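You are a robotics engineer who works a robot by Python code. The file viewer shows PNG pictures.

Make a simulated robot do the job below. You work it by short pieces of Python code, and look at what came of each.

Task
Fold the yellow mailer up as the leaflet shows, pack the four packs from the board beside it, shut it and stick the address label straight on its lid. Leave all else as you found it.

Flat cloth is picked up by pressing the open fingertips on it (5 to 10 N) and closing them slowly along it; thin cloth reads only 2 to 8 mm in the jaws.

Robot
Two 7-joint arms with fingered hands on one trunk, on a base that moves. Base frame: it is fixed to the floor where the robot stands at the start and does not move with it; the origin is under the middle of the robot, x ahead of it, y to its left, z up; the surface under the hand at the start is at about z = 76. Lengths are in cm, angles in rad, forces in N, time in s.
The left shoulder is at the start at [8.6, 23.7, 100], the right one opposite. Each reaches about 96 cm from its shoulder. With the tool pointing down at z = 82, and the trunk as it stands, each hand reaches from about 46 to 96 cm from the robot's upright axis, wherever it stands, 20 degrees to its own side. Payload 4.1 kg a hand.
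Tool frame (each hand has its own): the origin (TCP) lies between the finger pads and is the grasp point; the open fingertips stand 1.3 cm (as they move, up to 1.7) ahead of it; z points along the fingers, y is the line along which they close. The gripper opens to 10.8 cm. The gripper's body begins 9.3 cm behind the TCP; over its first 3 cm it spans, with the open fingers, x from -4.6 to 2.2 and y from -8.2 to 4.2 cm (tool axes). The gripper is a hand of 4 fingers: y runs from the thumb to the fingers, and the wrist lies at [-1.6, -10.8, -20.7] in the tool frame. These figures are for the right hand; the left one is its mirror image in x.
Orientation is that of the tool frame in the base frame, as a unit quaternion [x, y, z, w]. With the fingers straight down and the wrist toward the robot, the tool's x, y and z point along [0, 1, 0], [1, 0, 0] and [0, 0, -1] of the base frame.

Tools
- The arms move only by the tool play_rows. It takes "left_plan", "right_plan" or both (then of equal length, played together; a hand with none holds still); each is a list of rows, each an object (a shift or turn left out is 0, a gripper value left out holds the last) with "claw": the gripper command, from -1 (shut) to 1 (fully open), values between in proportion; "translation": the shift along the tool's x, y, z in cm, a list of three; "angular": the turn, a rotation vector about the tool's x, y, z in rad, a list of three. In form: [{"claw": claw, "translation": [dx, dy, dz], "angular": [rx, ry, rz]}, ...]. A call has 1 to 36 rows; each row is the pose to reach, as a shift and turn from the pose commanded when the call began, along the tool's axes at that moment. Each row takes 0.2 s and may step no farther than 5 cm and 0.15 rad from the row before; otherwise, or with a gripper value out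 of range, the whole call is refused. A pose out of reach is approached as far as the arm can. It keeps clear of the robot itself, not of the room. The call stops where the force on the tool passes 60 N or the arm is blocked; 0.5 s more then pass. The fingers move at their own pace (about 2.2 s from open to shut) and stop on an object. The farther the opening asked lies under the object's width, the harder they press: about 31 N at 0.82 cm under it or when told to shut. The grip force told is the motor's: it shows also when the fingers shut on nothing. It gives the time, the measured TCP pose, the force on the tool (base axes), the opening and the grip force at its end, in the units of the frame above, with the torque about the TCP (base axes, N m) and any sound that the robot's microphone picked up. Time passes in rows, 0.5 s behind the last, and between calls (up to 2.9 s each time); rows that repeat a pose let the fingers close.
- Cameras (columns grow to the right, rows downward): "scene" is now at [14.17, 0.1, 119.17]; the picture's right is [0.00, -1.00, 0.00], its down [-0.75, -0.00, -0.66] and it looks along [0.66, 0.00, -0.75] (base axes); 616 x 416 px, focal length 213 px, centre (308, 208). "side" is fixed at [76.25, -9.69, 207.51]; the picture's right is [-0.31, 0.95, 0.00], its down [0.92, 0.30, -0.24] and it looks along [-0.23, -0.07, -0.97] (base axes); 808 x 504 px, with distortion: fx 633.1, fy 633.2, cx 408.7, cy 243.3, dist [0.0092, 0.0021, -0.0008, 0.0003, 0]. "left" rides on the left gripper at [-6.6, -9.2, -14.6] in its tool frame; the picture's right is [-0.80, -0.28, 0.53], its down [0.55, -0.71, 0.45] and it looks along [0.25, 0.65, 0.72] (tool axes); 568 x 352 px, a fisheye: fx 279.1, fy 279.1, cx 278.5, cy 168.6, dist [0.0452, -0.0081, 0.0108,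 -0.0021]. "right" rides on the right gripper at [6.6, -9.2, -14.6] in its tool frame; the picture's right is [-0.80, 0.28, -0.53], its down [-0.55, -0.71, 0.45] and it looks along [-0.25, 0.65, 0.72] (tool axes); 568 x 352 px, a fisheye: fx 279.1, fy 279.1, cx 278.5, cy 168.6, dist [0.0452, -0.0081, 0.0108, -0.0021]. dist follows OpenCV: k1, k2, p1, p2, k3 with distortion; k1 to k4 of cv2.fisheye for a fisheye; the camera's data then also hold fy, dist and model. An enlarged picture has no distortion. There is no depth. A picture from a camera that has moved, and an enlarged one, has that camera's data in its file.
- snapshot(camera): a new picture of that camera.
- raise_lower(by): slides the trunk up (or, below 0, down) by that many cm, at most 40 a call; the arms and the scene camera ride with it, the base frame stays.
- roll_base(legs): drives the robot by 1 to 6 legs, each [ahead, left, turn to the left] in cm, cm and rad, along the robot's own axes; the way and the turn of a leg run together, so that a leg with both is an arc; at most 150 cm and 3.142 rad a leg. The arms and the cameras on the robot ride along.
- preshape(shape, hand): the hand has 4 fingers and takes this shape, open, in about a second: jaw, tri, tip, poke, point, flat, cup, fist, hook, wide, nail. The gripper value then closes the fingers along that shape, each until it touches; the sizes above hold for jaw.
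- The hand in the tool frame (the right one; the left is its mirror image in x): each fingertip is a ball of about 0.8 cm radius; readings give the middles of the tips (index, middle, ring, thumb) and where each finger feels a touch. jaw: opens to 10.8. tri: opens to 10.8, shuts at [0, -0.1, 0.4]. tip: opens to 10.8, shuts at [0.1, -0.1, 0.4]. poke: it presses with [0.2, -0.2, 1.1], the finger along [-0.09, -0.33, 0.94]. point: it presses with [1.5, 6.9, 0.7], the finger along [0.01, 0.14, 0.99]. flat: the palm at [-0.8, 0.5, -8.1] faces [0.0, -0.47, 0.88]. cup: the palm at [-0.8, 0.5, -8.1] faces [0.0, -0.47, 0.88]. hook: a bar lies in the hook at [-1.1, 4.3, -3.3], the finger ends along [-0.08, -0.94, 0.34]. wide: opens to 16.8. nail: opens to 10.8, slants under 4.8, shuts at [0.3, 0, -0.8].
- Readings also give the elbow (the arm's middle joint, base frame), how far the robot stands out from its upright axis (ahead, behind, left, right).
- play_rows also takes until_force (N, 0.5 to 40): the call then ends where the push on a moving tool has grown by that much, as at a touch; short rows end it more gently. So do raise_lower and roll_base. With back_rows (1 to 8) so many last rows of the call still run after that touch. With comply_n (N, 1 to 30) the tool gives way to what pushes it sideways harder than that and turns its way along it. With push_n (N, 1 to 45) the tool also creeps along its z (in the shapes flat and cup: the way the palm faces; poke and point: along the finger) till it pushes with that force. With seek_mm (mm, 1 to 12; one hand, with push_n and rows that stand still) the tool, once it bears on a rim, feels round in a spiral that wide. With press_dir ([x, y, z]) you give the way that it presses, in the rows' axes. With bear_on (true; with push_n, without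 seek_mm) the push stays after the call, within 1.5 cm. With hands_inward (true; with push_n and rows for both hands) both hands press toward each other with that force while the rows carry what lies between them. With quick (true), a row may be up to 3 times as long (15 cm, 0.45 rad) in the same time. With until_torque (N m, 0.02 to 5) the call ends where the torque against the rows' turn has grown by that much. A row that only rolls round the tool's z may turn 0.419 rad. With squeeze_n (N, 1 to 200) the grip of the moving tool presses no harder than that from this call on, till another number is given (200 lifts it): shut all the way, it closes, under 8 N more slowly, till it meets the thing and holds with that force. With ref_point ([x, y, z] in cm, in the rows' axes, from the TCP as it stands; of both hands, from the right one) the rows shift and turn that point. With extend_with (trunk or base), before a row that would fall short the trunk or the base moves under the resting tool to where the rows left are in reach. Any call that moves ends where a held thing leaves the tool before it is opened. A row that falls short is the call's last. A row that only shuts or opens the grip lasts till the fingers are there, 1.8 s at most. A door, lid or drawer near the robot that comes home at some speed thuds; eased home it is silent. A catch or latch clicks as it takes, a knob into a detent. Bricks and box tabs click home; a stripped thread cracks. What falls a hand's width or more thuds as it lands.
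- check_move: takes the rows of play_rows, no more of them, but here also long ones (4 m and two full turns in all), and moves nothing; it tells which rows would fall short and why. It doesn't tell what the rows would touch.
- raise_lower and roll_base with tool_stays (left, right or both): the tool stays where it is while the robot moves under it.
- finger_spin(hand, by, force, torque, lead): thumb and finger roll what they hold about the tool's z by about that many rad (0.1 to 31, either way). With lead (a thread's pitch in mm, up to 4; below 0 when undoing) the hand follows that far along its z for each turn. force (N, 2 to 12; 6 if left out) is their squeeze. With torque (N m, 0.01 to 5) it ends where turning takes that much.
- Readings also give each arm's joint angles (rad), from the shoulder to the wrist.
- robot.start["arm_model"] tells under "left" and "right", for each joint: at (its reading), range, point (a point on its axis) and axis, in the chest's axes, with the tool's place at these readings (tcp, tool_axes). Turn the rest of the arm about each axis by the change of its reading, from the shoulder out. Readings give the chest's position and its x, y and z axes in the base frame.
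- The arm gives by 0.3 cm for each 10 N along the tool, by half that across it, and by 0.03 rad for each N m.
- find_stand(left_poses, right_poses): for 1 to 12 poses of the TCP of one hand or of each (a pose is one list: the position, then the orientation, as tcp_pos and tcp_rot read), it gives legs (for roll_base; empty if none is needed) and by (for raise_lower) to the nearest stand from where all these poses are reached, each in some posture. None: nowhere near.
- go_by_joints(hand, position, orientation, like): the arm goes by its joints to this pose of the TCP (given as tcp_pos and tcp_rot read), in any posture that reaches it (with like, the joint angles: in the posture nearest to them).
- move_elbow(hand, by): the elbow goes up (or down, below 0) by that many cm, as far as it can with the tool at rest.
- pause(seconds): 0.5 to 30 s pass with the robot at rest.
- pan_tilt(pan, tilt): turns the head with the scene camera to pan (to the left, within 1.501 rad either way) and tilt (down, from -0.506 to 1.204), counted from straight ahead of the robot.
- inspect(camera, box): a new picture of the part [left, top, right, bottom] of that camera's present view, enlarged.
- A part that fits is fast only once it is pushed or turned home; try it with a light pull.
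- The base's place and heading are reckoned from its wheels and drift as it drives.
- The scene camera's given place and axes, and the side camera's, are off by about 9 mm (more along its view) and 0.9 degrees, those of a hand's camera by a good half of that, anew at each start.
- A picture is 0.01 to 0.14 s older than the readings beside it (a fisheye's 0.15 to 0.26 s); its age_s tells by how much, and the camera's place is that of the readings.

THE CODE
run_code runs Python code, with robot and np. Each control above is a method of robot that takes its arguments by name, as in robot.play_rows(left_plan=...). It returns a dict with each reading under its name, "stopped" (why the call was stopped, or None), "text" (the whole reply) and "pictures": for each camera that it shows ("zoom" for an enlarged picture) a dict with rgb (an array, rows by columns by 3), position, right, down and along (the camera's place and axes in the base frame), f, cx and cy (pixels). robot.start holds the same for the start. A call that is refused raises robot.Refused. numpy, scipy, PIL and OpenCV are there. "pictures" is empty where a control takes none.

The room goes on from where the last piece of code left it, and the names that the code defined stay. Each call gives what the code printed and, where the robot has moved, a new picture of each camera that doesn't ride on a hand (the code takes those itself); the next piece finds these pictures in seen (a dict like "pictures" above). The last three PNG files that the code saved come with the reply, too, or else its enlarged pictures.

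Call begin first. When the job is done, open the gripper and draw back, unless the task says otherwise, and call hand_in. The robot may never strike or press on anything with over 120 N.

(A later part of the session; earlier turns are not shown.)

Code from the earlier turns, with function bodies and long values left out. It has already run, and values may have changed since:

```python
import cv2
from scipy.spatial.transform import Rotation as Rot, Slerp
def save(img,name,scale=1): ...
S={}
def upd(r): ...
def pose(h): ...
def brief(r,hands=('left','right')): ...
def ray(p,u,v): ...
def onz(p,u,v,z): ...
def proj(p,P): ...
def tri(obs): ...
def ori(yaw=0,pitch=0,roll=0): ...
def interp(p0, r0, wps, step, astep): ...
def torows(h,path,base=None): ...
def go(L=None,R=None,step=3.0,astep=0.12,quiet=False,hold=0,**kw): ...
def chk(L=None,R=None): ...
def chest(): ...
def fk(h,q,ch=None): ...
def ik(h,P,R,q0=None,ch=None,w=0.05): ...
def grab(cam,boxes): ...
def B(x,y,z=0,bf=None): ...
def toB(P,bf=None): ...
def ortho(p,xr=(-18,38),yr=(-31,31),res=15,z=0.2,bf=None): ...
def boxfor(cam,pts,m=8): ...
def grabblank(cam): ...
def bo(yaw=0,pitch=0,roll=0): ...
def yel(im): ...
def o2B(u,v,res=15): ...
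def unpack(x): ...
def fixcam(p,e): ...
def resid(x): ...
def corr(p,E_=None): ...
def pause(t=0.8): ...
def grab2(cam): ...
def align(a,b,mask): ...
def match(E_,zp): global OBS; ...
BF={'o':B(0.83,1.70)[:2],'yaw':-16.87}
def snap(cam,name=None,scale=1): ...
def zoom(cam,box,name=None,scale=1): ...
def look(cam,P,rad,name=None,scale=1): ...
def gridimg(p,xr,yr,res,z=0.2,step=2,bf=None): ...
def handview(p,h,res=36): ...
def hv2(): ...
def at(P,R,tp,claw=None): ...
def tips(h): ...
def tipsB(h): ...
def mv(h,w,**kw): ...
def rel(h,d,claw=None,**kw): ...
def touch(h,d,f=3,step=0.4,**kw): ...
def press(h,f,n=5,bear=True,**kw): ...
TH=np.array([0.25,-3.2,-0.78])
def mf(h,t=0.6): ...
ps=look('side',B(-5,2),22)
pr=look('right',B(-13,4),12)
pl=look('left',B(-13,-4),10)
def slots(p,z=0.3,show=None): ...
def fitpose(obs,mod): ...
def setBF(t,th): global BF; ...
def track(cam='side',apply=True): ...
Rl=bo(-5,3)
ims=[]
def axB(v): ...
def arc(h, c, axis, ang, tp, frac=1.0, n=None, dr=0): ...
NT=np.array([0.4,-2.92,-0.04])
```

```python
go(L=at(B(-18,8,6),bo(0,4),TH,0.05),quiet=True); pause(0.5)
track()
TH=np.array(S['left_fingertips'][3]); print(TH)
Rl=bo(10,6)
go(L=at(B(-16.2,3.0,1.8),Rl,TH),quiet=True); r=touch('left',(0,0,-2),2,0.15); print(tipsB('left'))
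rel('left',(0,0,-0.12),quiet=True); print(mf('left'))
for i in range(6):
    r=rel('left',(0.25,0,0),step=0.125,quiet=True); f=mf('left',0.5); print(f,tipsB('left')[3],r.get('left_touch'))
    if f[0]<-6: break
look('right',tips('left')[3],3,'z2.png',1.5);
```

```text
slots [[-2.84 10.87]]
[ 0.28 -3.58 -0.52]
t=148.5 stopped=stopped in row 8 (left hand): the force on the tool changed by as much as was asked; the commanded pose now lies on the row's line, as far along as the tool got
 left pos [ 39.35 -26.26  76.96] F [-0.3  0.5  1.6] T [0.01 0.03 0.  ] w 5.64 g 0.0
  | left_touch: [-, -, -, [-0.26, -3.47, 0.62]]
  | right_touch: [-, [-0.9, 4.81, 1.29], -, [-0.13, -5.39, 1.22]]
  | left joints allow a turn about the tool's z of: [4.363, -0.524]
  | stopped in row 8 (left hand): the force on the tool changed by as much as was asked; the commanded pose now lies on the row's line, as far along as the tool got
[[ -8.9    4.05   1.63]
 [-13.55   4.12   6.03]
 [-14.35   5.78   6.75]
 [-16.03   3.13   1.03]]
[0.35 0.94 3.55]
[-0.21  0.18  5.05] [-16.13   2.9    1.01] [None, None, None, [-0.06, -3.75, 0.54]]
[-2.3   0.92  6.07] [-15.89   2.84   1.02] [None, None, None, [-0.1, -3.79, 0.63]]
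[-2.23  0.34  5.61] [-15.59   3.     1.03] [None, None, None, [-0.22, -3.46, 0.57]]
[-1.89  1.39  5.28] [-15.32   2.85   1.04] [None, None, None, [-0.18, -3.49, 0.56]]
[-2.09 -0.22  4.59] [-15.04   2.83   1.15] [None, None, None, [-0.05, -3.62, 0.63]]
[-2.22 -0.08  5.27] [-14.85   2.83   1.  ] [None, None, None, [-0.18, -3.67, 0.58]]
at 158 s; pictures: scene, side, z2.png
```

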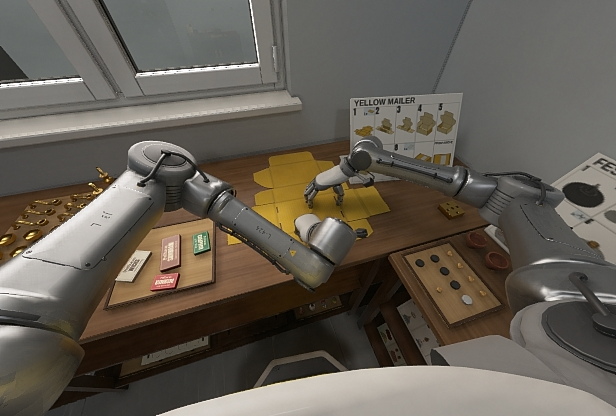

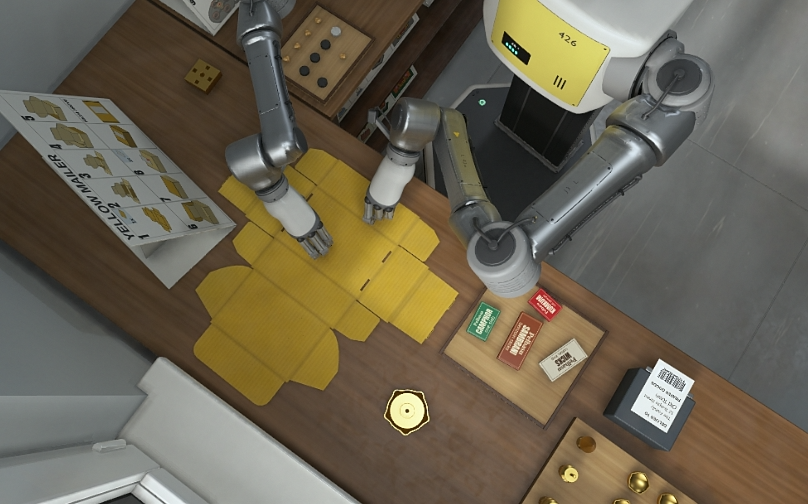

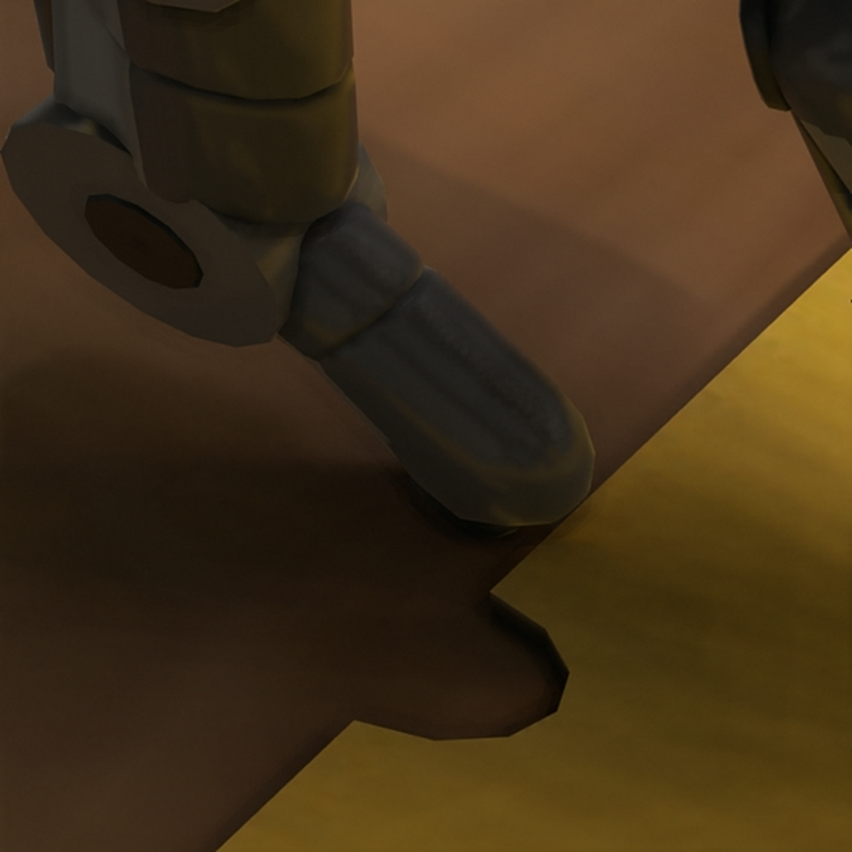

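```python
for i in range(6):
    r=rel('left',(0.15,0,0),step=0.075,quiet=True); f=mf('left',0.5); print(f,tipsB('left')[3],r.get('left_touch'),S['left_fingertips'][3])
    if f[0]<-6: break
look('right',tips('left')[3],2.5,'z2.png',1.5);
for i in range(2):
    r=rel('left',(0.06,0,0.5),step=0.25,quiet=True); f=mf('left',0.5); print(f,tipsB('left')[3],r.get('left_touch'),S['left_fingertips'][3])
look('right',tips('left')[3],2.5,'z3.png',1.5);
```

```text
[-2.09  0.92  6.02] [-14.64   2.85   1.02] [None, None, None, [-0.26, -3.56, 0.54]] [0.28, -3.63, -0.48]
[-2.85 -0.04  6.04] [-14.49   2.85   1.04] [None, None, None, [-0.08, -3.61, 0.6]] [0.27, -3.68, -0.48]
[-3.55 -1.07  4.02] [-14.45   2.94   0.95] [None, None, None, [0.24, -3.64, 0.39]] [0.27, -3.68, -0.48]
[-5.93  1.86  6.57] [-14.39   2.9    0.97] [None, None, None, [0.15, -3.54, 0.37]] [0.27, -3.68, -0.48]
[-7.92 -0.04  6.45] [-14.44   2.86   1.08] [None, None, None, [0.23, -3.72, 0.47]] [0.33, -3.78, -0.46]
[-7.83  0.82  0.02] [-14.3    3.07   1.29] [None, None, None, [0.02, -3.72, 0.65]] [0.33, -3.78, -0.46]
[-7.84  1.99 -0.41] [-14.27   2.95   1.6 ] [None, None, None, [-0.18, -3.79, 0.65]] [0.33, -3.78, -0.46]
at 167 s; pictures: scene, side, z2.png, z3.png
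```

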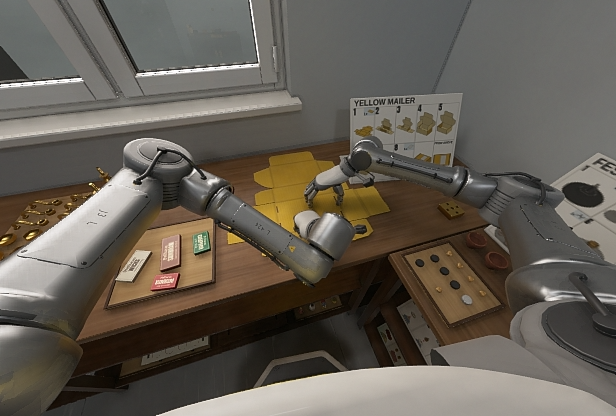

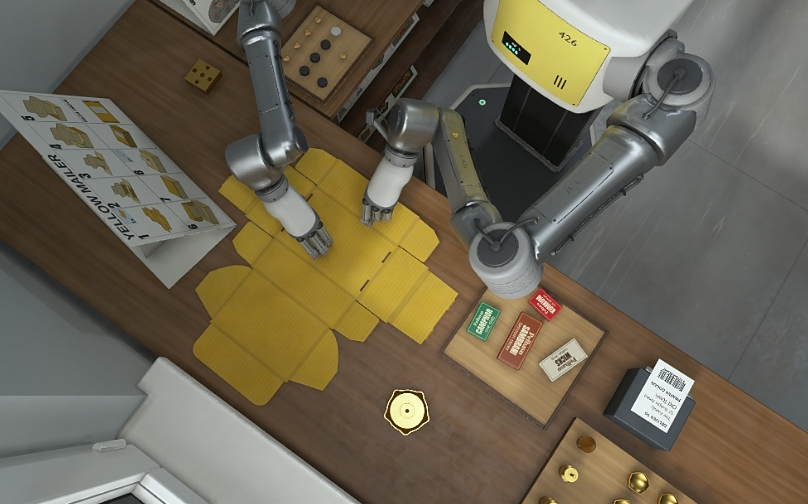

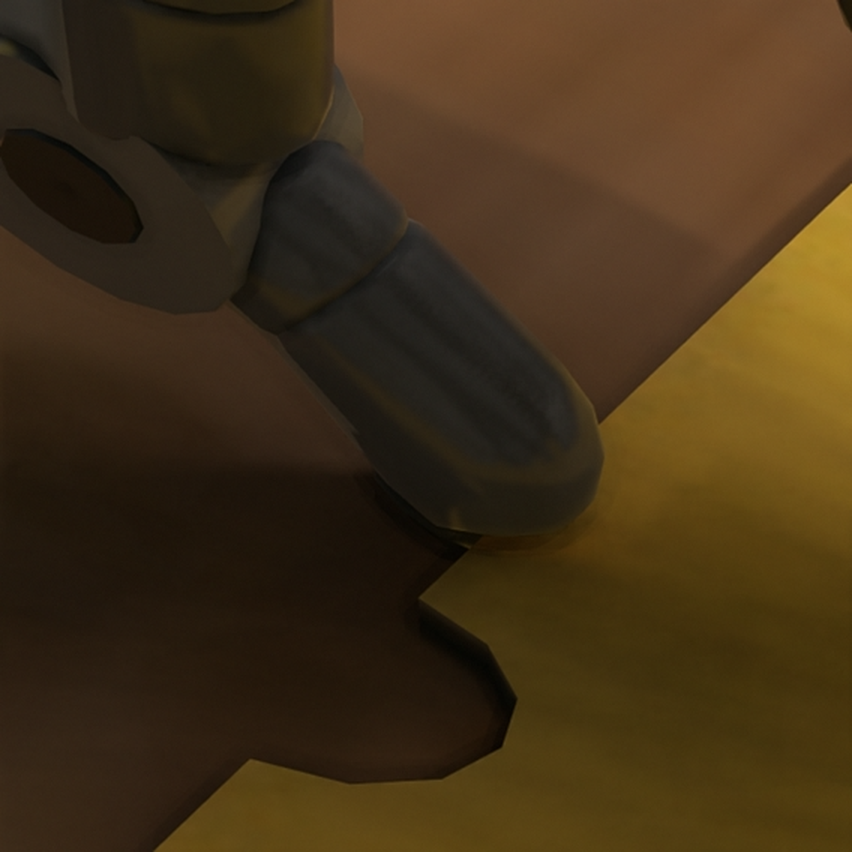

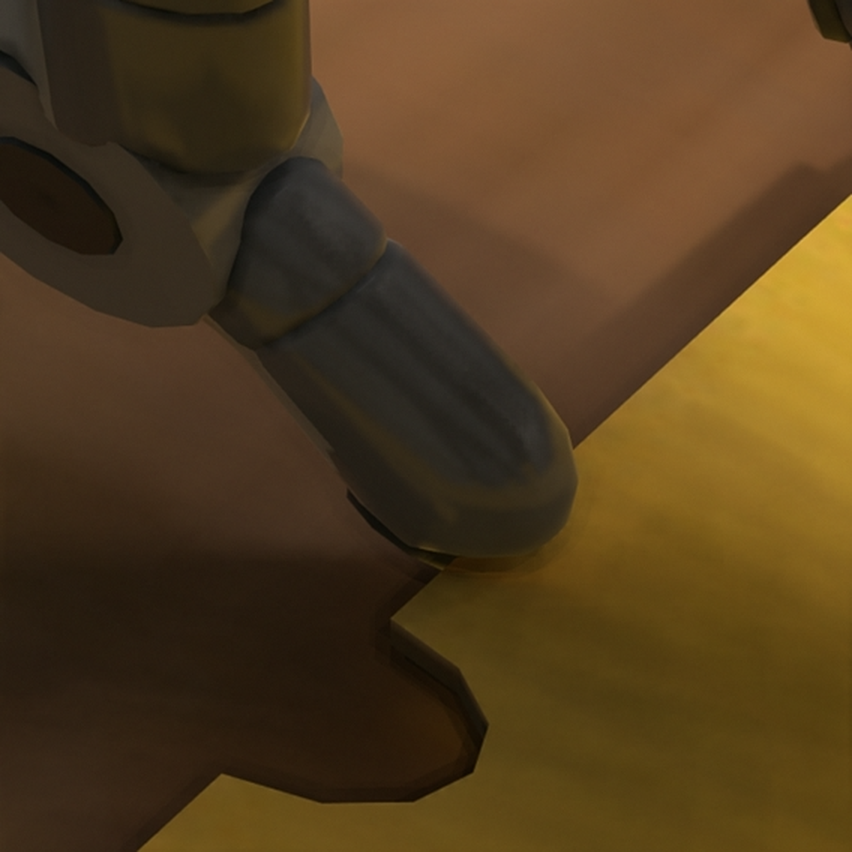

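```python
NT=np.array([0.0,-3.72,0.62]); cB=B(-6.45,0,0.25)
def tpB(h,tp): P,R=pose(h); return toB(P+R.apply(tp))
f=np.array([-7.8,0,0])
for k in range(9):
    fr=np.hypot(f[0],f[2]); dr=float(np.clip((fr-7.5)*0.04,-0.15,0.1))-0.03
    r=go(L=arc('left',cB,(0,1,0),5,NT,0.0 if k<3 else 0.7,n=3,dr=dr),quiet=True); f=mf('left',0.5); q=tpB('left',NT)
    print(f,q,'ang %.0f r %.2f'%(np.degrees(np.arctan2(q[2]-0.25,-6.45-q[0])),np.hypot(q[2]-0.25,-6.45-q[0])),r.get('left_touch'))
    if np.linalg.norm(f)<1: break
look('right',tips('left')[3],9,'z3.png',1.5);
```

```text
[-7.71  0.9  -1.04] [-14.03   2.78   1.31] ang 8 r 7.65 [None, None, None, [-0.07, -3.78, 0.61]]
[-8.13  0.73 -0.68] [-13.84   2.76   1.8 ] ang 12 r 7.55 [None, None, None, [-0.1, -3.78, 0.67]]
[-0.12 -0.25 -0.01] [-13.48   2.72   2.47] ang 18 r 7.38 None
at 172 s; pictures: scene, side, z3.png
```

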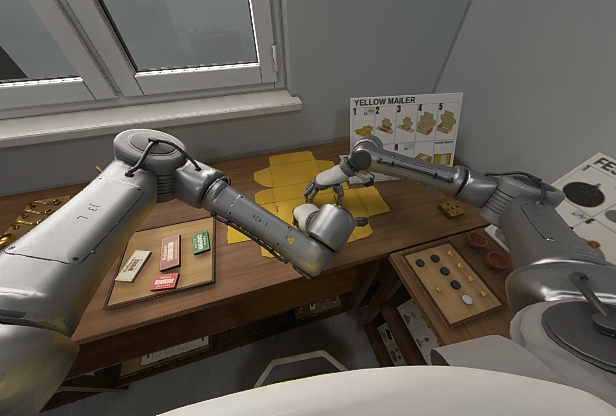

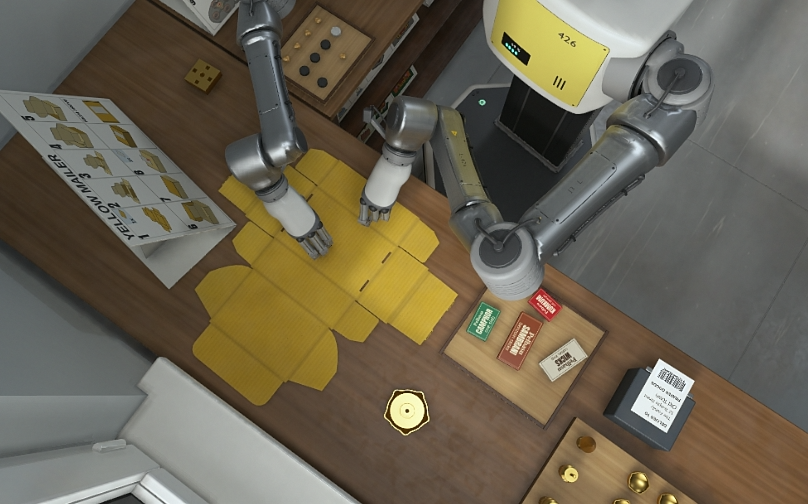

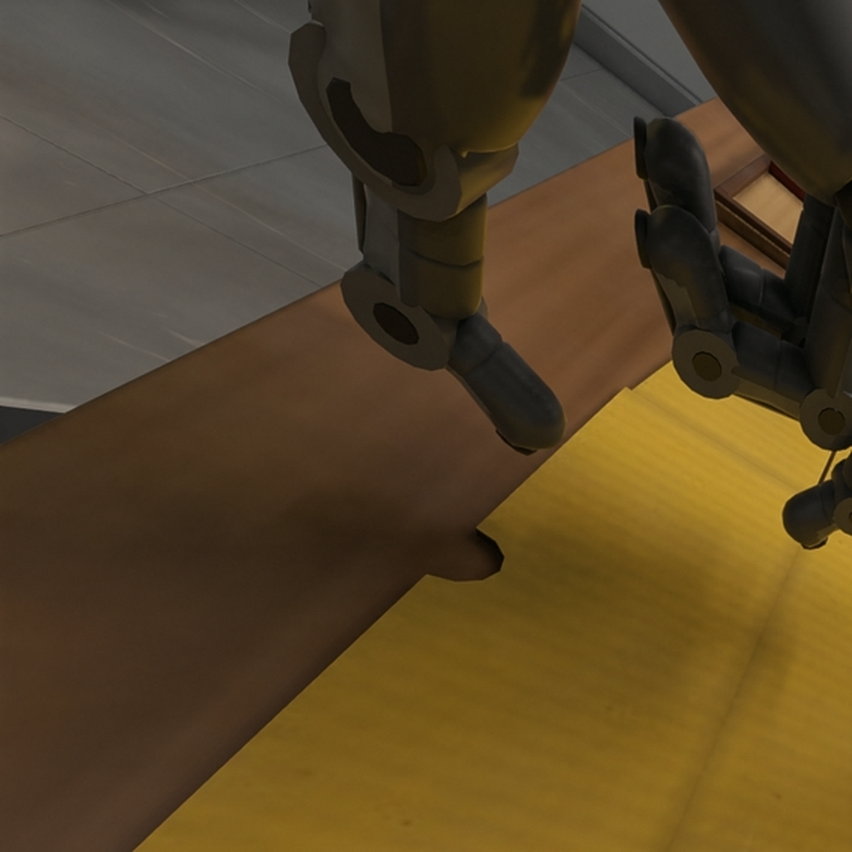

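```python
rel('left',(-3,2,4),quiet=True)
rel('right',(0,0,3),quiet=True); go(R=(B(0,-12,8),bo(75,1)),quiet=True); pause(0.5)
p=look('side',B(0,0),20); save(gridimg(p,(-17,12),(-20,20),25),'o1.png'); print(slots(p))
track()
```

```text
[[ 4.81 10.64]
 [-2.68 10.92]]
slots [[-2.71 10.92]]
at 176 s; pictures: scene, side, o1.png
```

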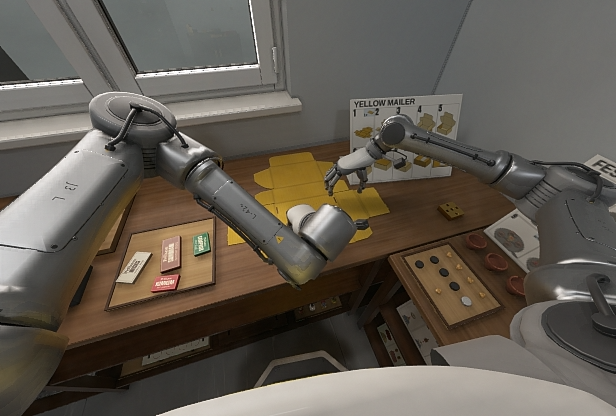

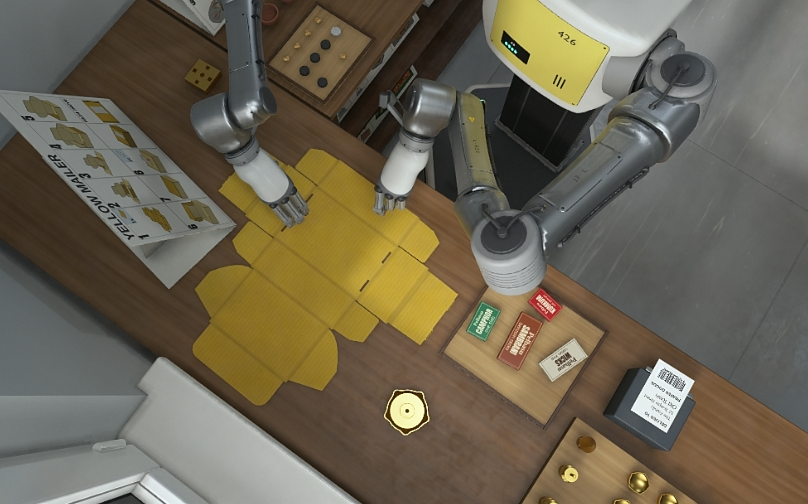

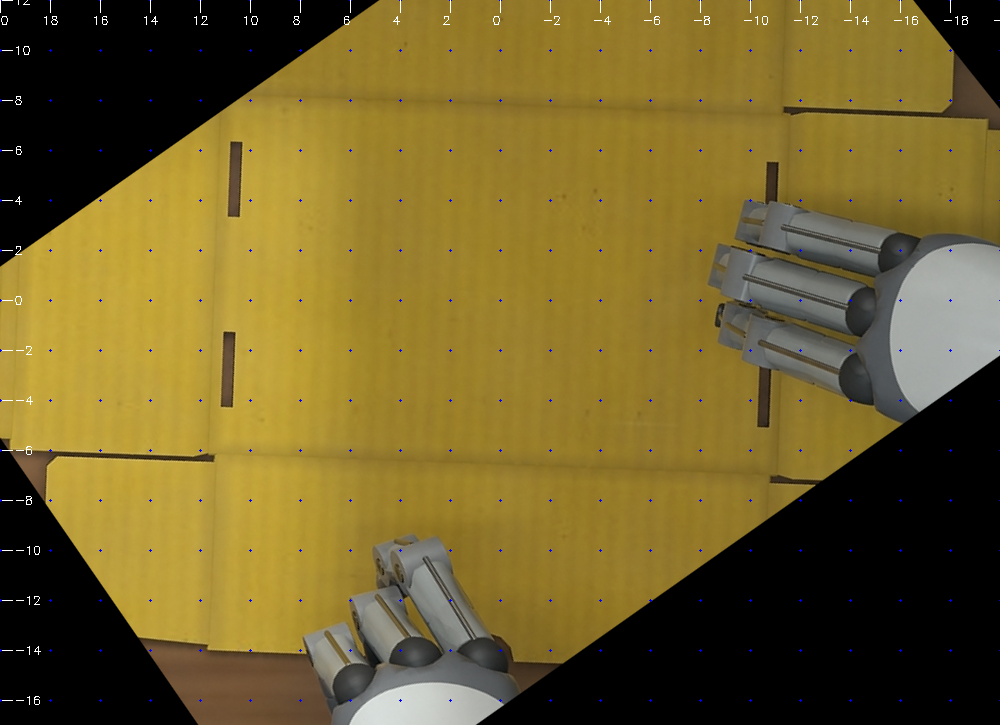

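```python
setBF((0.64,0.03),-2.2)
def track(cam='side',apply=True):
    s=slots(look(cam,B(0,0),24))
    mod=[(3.78*np.sign(x),10.7*np.sign(y)) for x,y in s]
    if len(s)<2: print('slots',s); return
    t,th,e=fitpose(s,mod); print('track',len(s),t,round(th,2),round(e,2))
    if apply: setBF(t,th)
def hold(h,P,R,f,claw=None,dz=2.6):
    mv(h,(np.array(P)+[0,0,dz],R,claw),quiet=True); touch(h,(0,0,-dz+0.5),3,0.25,quiet=True)
    r=upd(robot.play_rows(**{h+'_plan':[{}]*8},push_n=f,bear_on=True)); print('hold',h,toB(pose(h)[0]),r.get(h+'_mean force'),r['stopped'])
go(R=(B(2.5,1.5,5),bo(85,1),0.6),quiet=True)
hold('right',B(2.5,1.5),bo(85,1),30)
go(L=(None,None,-0.08),quiet=True); TH=np.array(S['left_fingertips'][3]); print(TH)
Rl=bo(8,6)
go(L=at(B(-16.3,3.2,1.8),Rl,TH),quiet=True); r=touch('left',(0,0,-2),2,0.15); print(tipsB('left'))
rel('left',(0,0,-0.08),quiet=True); print(mf('left'))
r=touch('left',(2,0,0),5,0.15)
for i in range(8):
    f=mf('left',0.5); print(f,tipsB('left')[3],S.get('left_touch'))
    if f[0]<-13: break
    r=rel('left',(0.15,0,0.02),step=0.075,quiet=True)
```

```text
t=179.4 stopped=stopped in row 6 (right hand): the force on the tool changed by as much as was asked; the commanded pose now lies on the row's line, as far along as the tool got
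 right pos [ 53.79 -32.75  77.6 ] F [-0.5  0.2  1.4] T [-0.07  0.   -0.01] w 8.71 g 0.0
  | right_touch: [-, -, -, [-0.13, -5.73, 1.15]]
  | right joints allow a turn about the tool's z of: [1.222, -2.618]
  | stopped in row 6 (right hand): the force on the tool changed by as much as was asked; the commanded pose now lies on the row's line, as far along as the tool got
hold right [2.53 1.74 1.52] [-2.66, 1.54, 24.68] None
[ 0.2  -3.27 -0.7 ]
t=186.1 stopped=stopped in row 8 (left hand): the force on the tool changed by as much as was asked; the commanded pose now lies on the row's line, as far along as the tool got
 left pos [ 39.77 -25.6   76.55] F [0.3 0.5 0.4] T [-0.01  0.    0.  ] w 4.99 g 0.1
  | right_touch: [-, [-0.86, 5.3, 1.1], -, [-0.19, -5.69, 1.11]]
  | left joints allow a turn about the tool's z of: [3.142, -0.524]
  | stopped in row 8 (left hand): the force on the tool changed by as much as was asked; the commanded pose now lies on the row's line, as far along as the tool got
[[ -9.93   4.04   1.58]
 [-14.05   4.47   5.53]
 [-14.82   6.03   6.36]
 [-16.34   3.34   0.91]]
[-0.19  0.27  0.78]
t=189.9 stopped=stopped in row 12 (left hand): the force on the tool changed by as much as was asked; the commanded pose now lies on the row's line, as far along as the tool got
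 left pos [ 40.94 -26.19  76.56] F [-3.9  3.   4. ] T [0.02 0.11 0.01] w 5.09 g 0.0
  | left_touch: [-, -, -, [0.32, -3.09, 0.0]]
  | right_touch: [-, [-0.89, 5.16, 1.31], -, [-0.2, -5.74, 1.12]]
  | left joints allow a turn about the tool's z of: [3.142, -0.524]
  | stopped in row 12 (left hand): the force on the tool changed by as much as was asked; the commanded pose now lies on the row's line, as far along as the tool got
[-4.19  0.31  3.09] [-15.14   3.25   1.01] [None, None, None, [0.44, -3.03, 0.05]]
[-6.76  2.29  3.05] [-15.11   3.23   1.02] [None, None, None, [0.54, -3.1, 0.02]]
[-9.79  0.96  3.21] [-15.23   3.27   0.92] [None, None, None, [0.54, -3.12, -0.04]]
[-10.21   0.6    1.27] [-15.22   3.19   1.05] [None, None, None, [0.5, -3.06, 0.0]]
[-11.     1.58   3.2 ] [-15.17   3.34   0.85] [None, None, None, [0.46, -3.28, 0.07]]
[-11.56   1.67   1.92] [-15.06   3.29   1.03] [None, None, None, [0.54, -3.19, -0.04]]
[-12.29   1.89   3.73] [-15.04   3.25   0.97] [None, None, None, [0.71, -3.52, 0.0]]
[-13.06   1.9    4.19] [-15.08   3.22   0.94] [None, None, None, [0.58, -3.5, -0.06]]
at 201 s; pictures: scene, side
```

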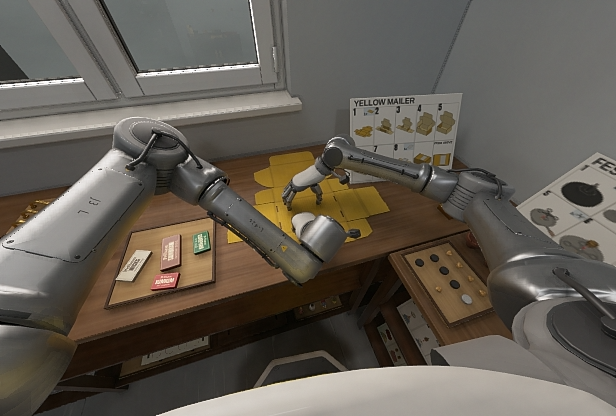

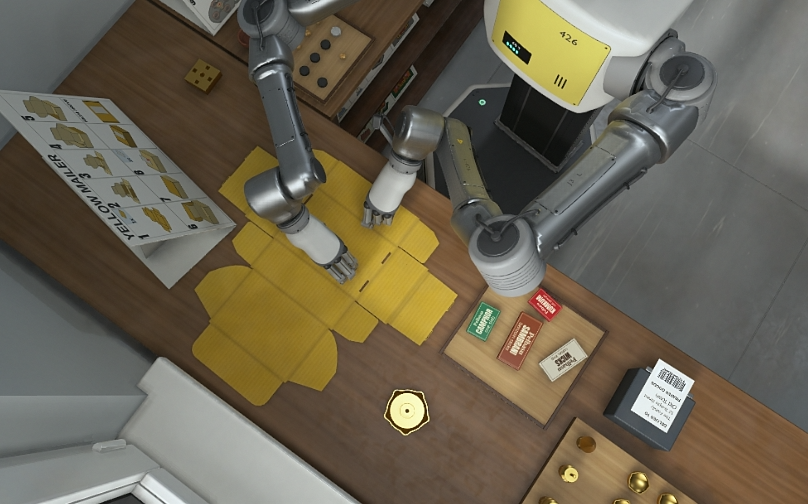

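```python
NT=np.array([0.58,-3.5,-0.03]); cB=B(-7.2,0,0.25)
for k in range(4):
    r=go(L=arc('left',cB,(0,1,0),12,NT,0.5 if k<1 else 0.8,n=4,dr=-0.05),quiet=True); f=mf('left',0.5); q=tpB('left',NT)
    a=np.arctan2(q[2]-0.25,-7.2-q[0])
    print(f,q,'ang %.0f r %.2f tang %.2f'%(np.degrees(a),np.hypot(q[2]-0.25,-7.2-q[0]),f[0]*np.sin(a)+f[2]*np.cos(a)),r.get('left_touch'))
    if np.linalg.norm(f)<1: break
look('right',tips('left')[3],12,'z3.png',1.5);
```

```text
[-11.37   2.16  -0.2 ] [-14.35   3.73   1.78] ang 12 r 7.31 tang -2.57 [None, None, None, [-0.02, -3.68, 0.14]]
[-0.28 -0.29 -0.17] [-13.29   3.72   3.23] ang 26 r 6.78 tang -0.28 None
at 205 s; pictures: scene, side, z3.png
```

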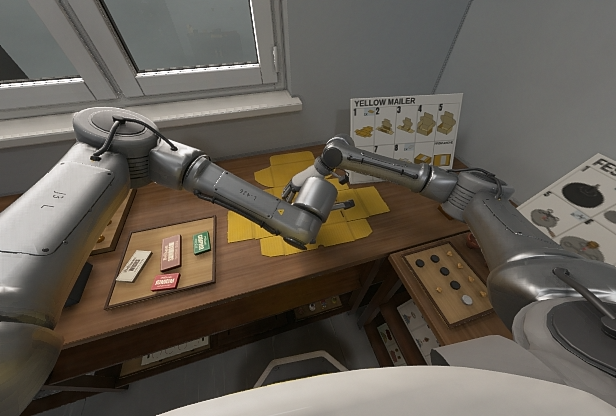

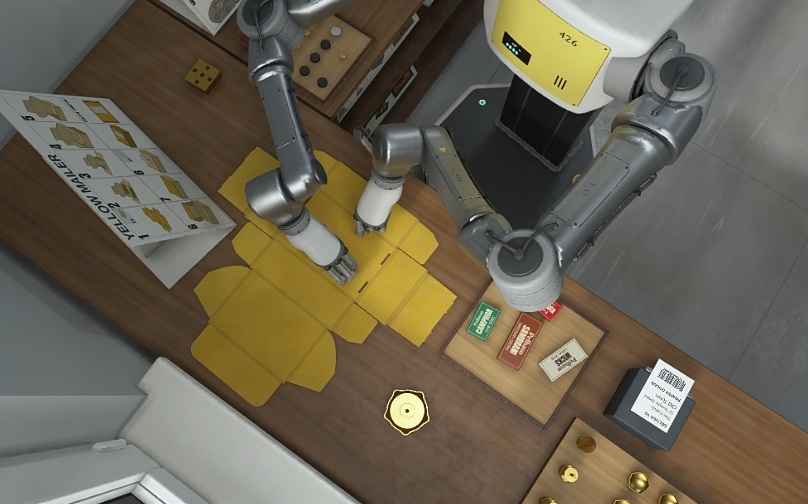

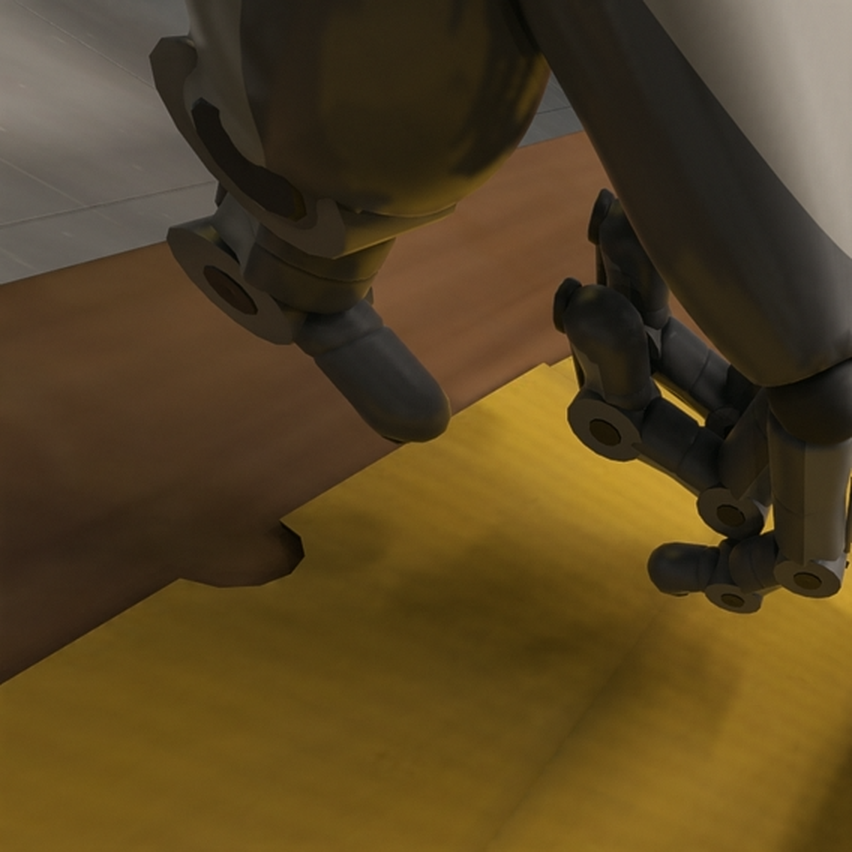

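```python
TH=np.array([0.25,-3.25,-0.75])
go(L=at(B(-12,16,7),bo(-10,12),TH),quiet=True); pause()
ps=look('side',B(-8,2),20); pr=look('right',B(-13,2),10); pl=look('left',B(-13,2),10)
save(np.hstack([gridimg(q,(-19,-3),(-14,14),22,z=0.3) for q in(ps,pr,pl)]),'o1.png')
save(pl,'z1.png',1.5)
```

```text
at 207 s; pictures: scene, side, o1.png, z1.png
```

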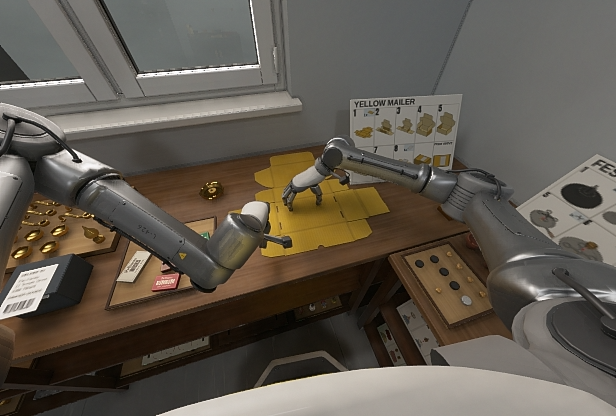

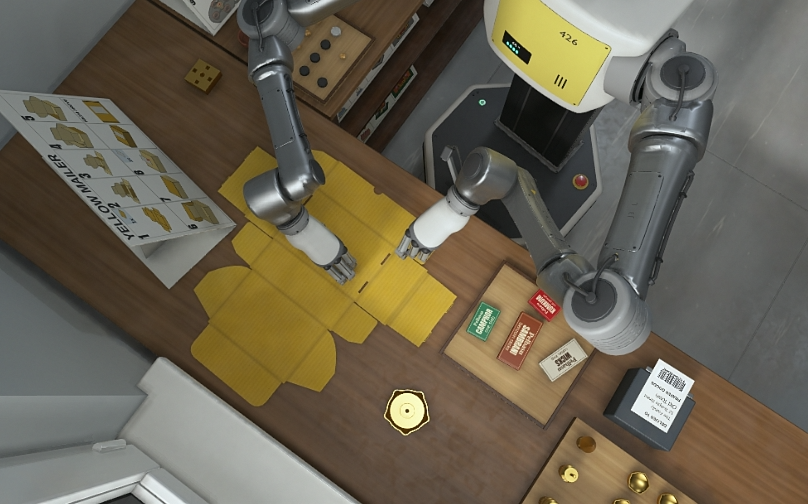

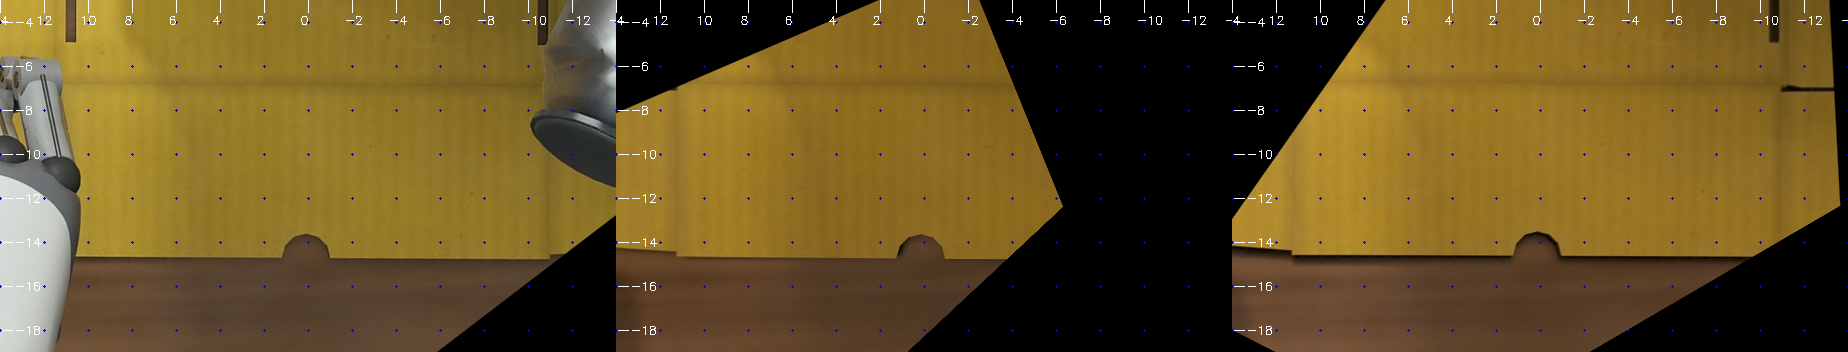

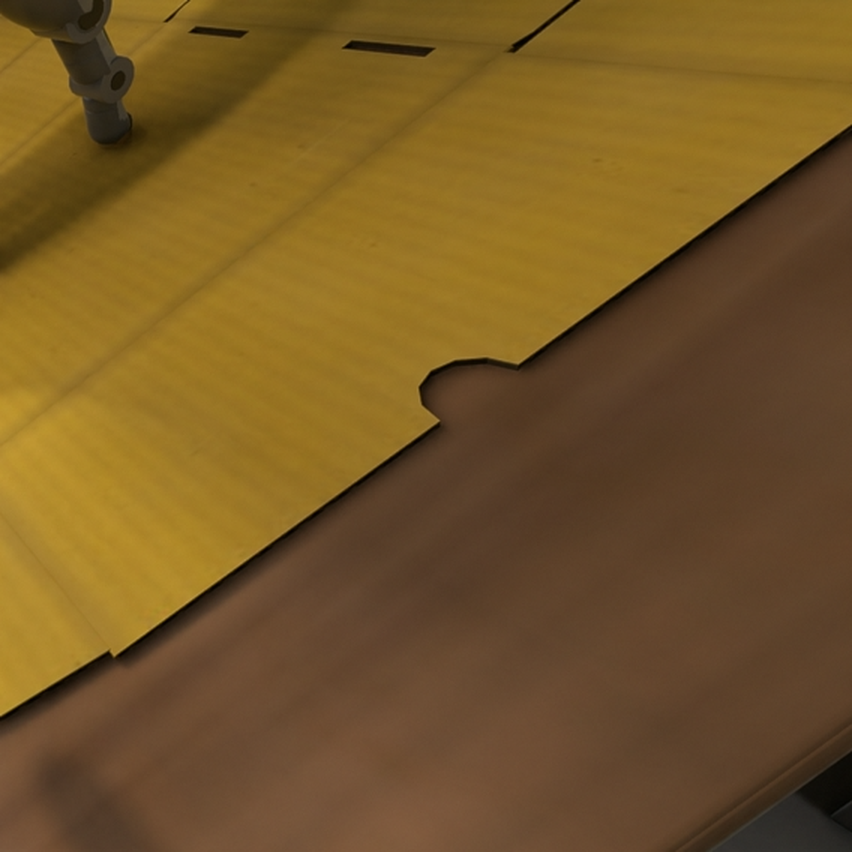

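```python
TF={'o':np.array([50.28,-33.11]),'yaw':-16.87}
def T(x,y,z=0): return B(x,y,z,TF)
def toT(P): return toB(P,TF)
def to(yaw=0,pitch=0,roll=0): return ori(yaw+TF['yaw'],pitch,roll)
ps=zoom('side',[150,0,620,470]); save(gridimg(ps,(-40,44),(-42,62),13,z=0.1,step=4,bf=TF),'o1.png')
look('scene',T(-24,-17),14,'z1.png',2);
```

```text
at 207 s; pictures: o1.png, z1.png
```

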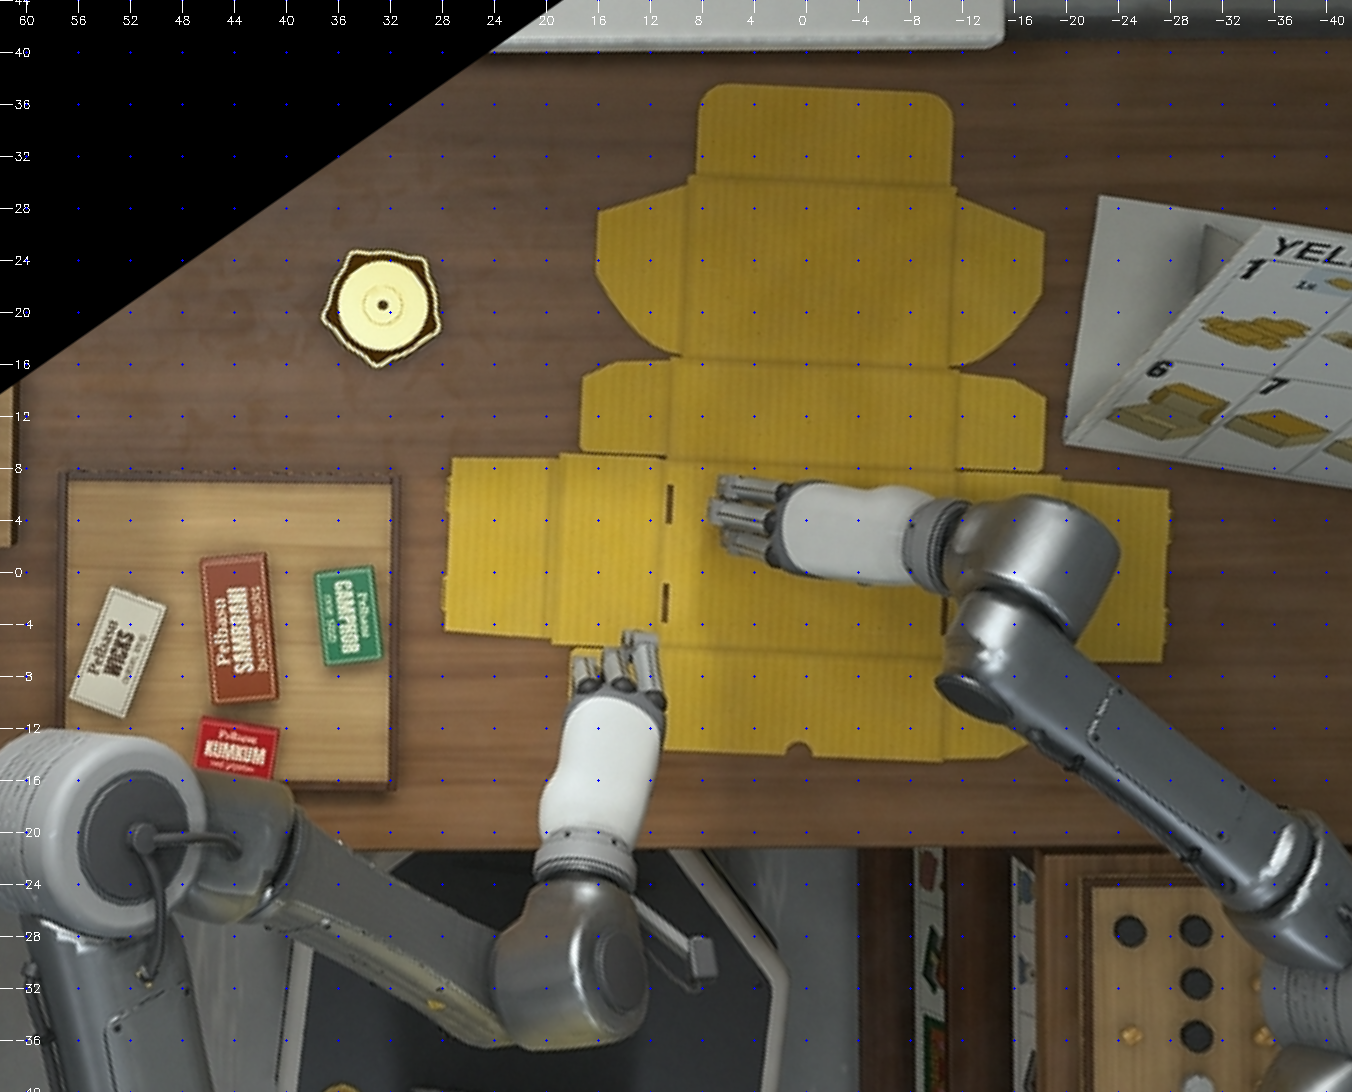

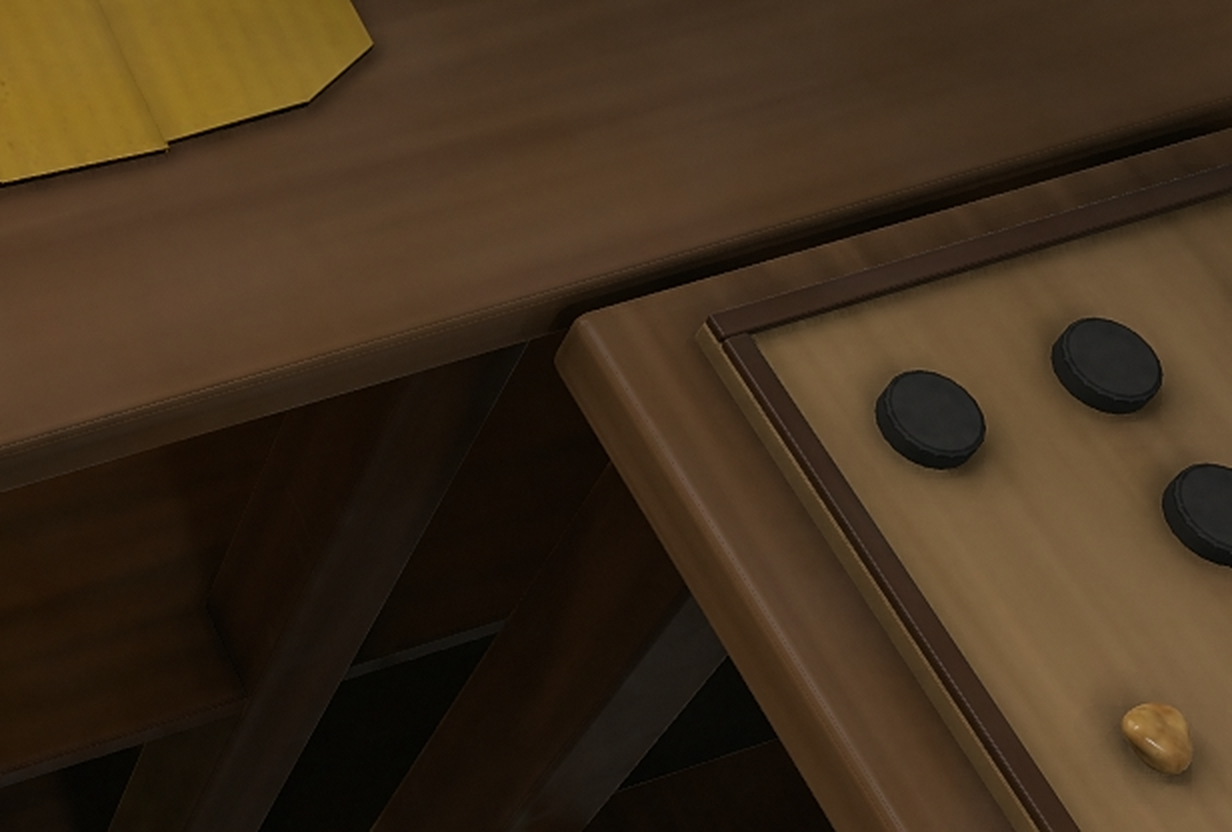

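```python
go(L=at(B(-14,20,9),bo(-30,15),TH),quiet=True)
r=upd(robot.play_rows(right_plan=[{}]*6,push_n=7,bear_on=True)); print(r['right_mean force'])
P,R=pose('right'); Rz=Rot.from_euler('z',2.3,degrees=True)
r=go(R=(P+T(-10.3,1.0)-T(0,0),Rz*R),step=0.6,push_n=7)
setBF(toB(T(-9.3,1.0))[:2],TF['yaw']-BF['yaw'])
rel('right',(0,0,3),quiet=True); go(R=(B(2.5,-5,4),bo(80,1)),quiet=True); pause(0.5)
track()
save(gridimg(look('side',B(0,0),26),(-19,12),(-22,30),22),'o1.png')
```

```text
[3.18, -0.82, 11.08]
t=214.4 stopped=stopped in row 18 (right hand): the held thing left the tool; the commanded pose is now the measured one
 right pos [ 44.59 -28.86  77.57] F [ 0.  -0.7  0.7] T [ 0.06 -0.03 -0.02] w 8.38 g 0.1
  | right_touch: [-, [-1.01, 5.05, 1.28], -, -]
  | right joints allow a turn about the tool's z of: [1.92, -3.142]
  | stopped in row 18 (right hand): the held thing left the tool; the commanded pose is now the measured one
track 2 [ 2.58 -0.6 ] -2.62 0.04
at 216 s; pictures: scene, side, o1.png
```

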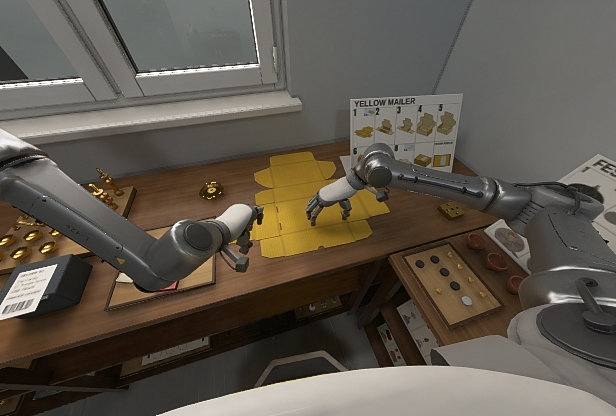

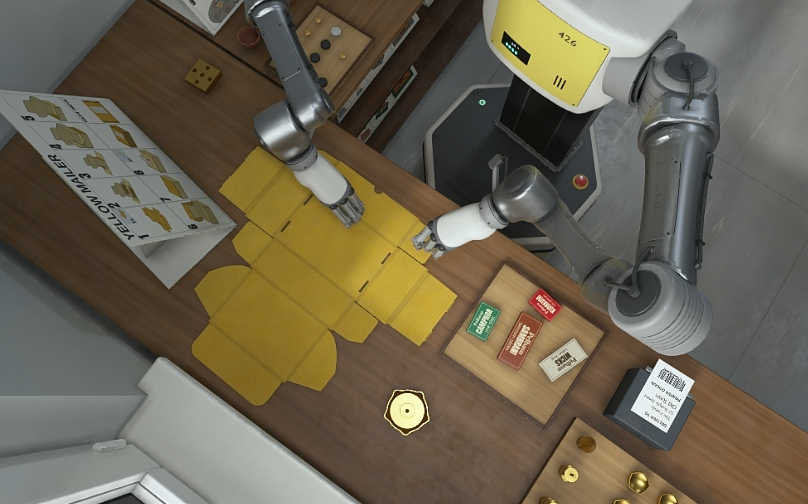

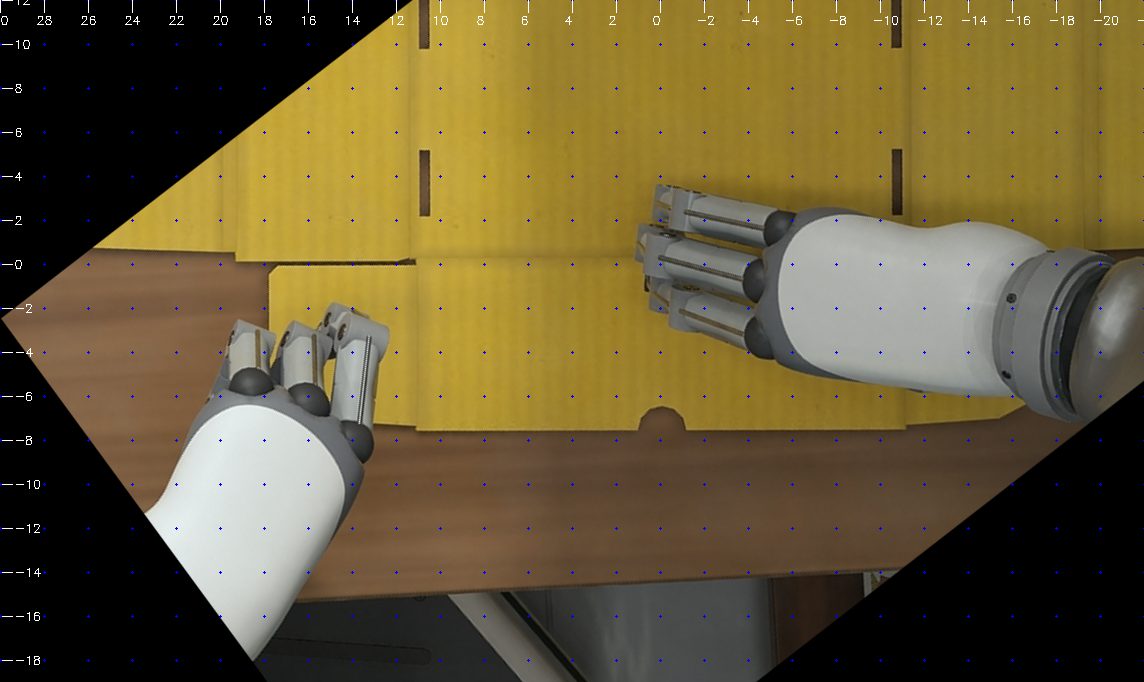

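```python
setBF((7.56,0),0); track(); print(toT(B(0,0)),BF)
go(R=(B(0,-1,5),bo(85,1),1.0),quiet=True); pause(0.5); print(S['right_fingertips'])
hold('right',B(0,-1),bo(85,1),10); print(S['right_touch'])
P,R=pose('right'); Rz=Rot.from_euler('z',2.3,degrees=True)
r=go(R=(P+T(-10.3,1.0)-T(0,0),Rz*R),step=0.5,push_n=10)
pause(0.5)
save(gridimg(look('side',T(-8,0),28),(-28,12),(-22,32),20,bf=TF),'o1.png')
```

```text
track 4 [-0. -0.] 0.08 0.07
[0.82 0.05 0.  ] {'o': array([ 51.08, -33.3 ]), 'yaw': np.float64(-19.41479740207664)}
[[0.86, 6.02, 0.44], [-1.05, 6.26, 0.42], [-2.8, 6.16, 0.01], [-0.69, -6.12, 0.18]]
t=221.5 stopped=stopped in row 8 (right hand): the force on the tool changed by as much as was asked; the commanded pose now lies on the row's line, as far along as the tool got
 right pos [ 50.79 -34.33  77.39] F [0.1 0.  1.1] T [-0.01 -0.01 -0.02] w 10.81 g 0.1
  | right_touch: [-, [-1.4, 6.5, 1.14], -, [-0.85, -6.16, 0.98]]
  | right joints allow a turn about the tool's z of: [2.094, -2.793]
  | stopped in row 8 (right hand): the force on the tool changed by as much as was asked; the commanded pose now lies on the row's line, as far along as the tool got
hold right [ 0.07 -1.04  1.35] [-1.28, -1.07, 9.07] None
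[None, [-1.01, 6.46, 1.29], None, [-0.83, -6.22, 0.89]]
t=228.1 stopped=None
 right pos [ 41.47 -30.33  77.46] F [ 3.3 -1.7  9.3] T [ 0.19 -0.22 -0.07] w 10.29 g 0.1
  | right_touch: [-, [-0.94, 6.46, 1.31], -, [-0.43, -6.37, 0.78]]
  | right joints allow a turn about the tool's z of: [1.92, -3.316]
at 229 s; pictures: scene, side, o1.png
```

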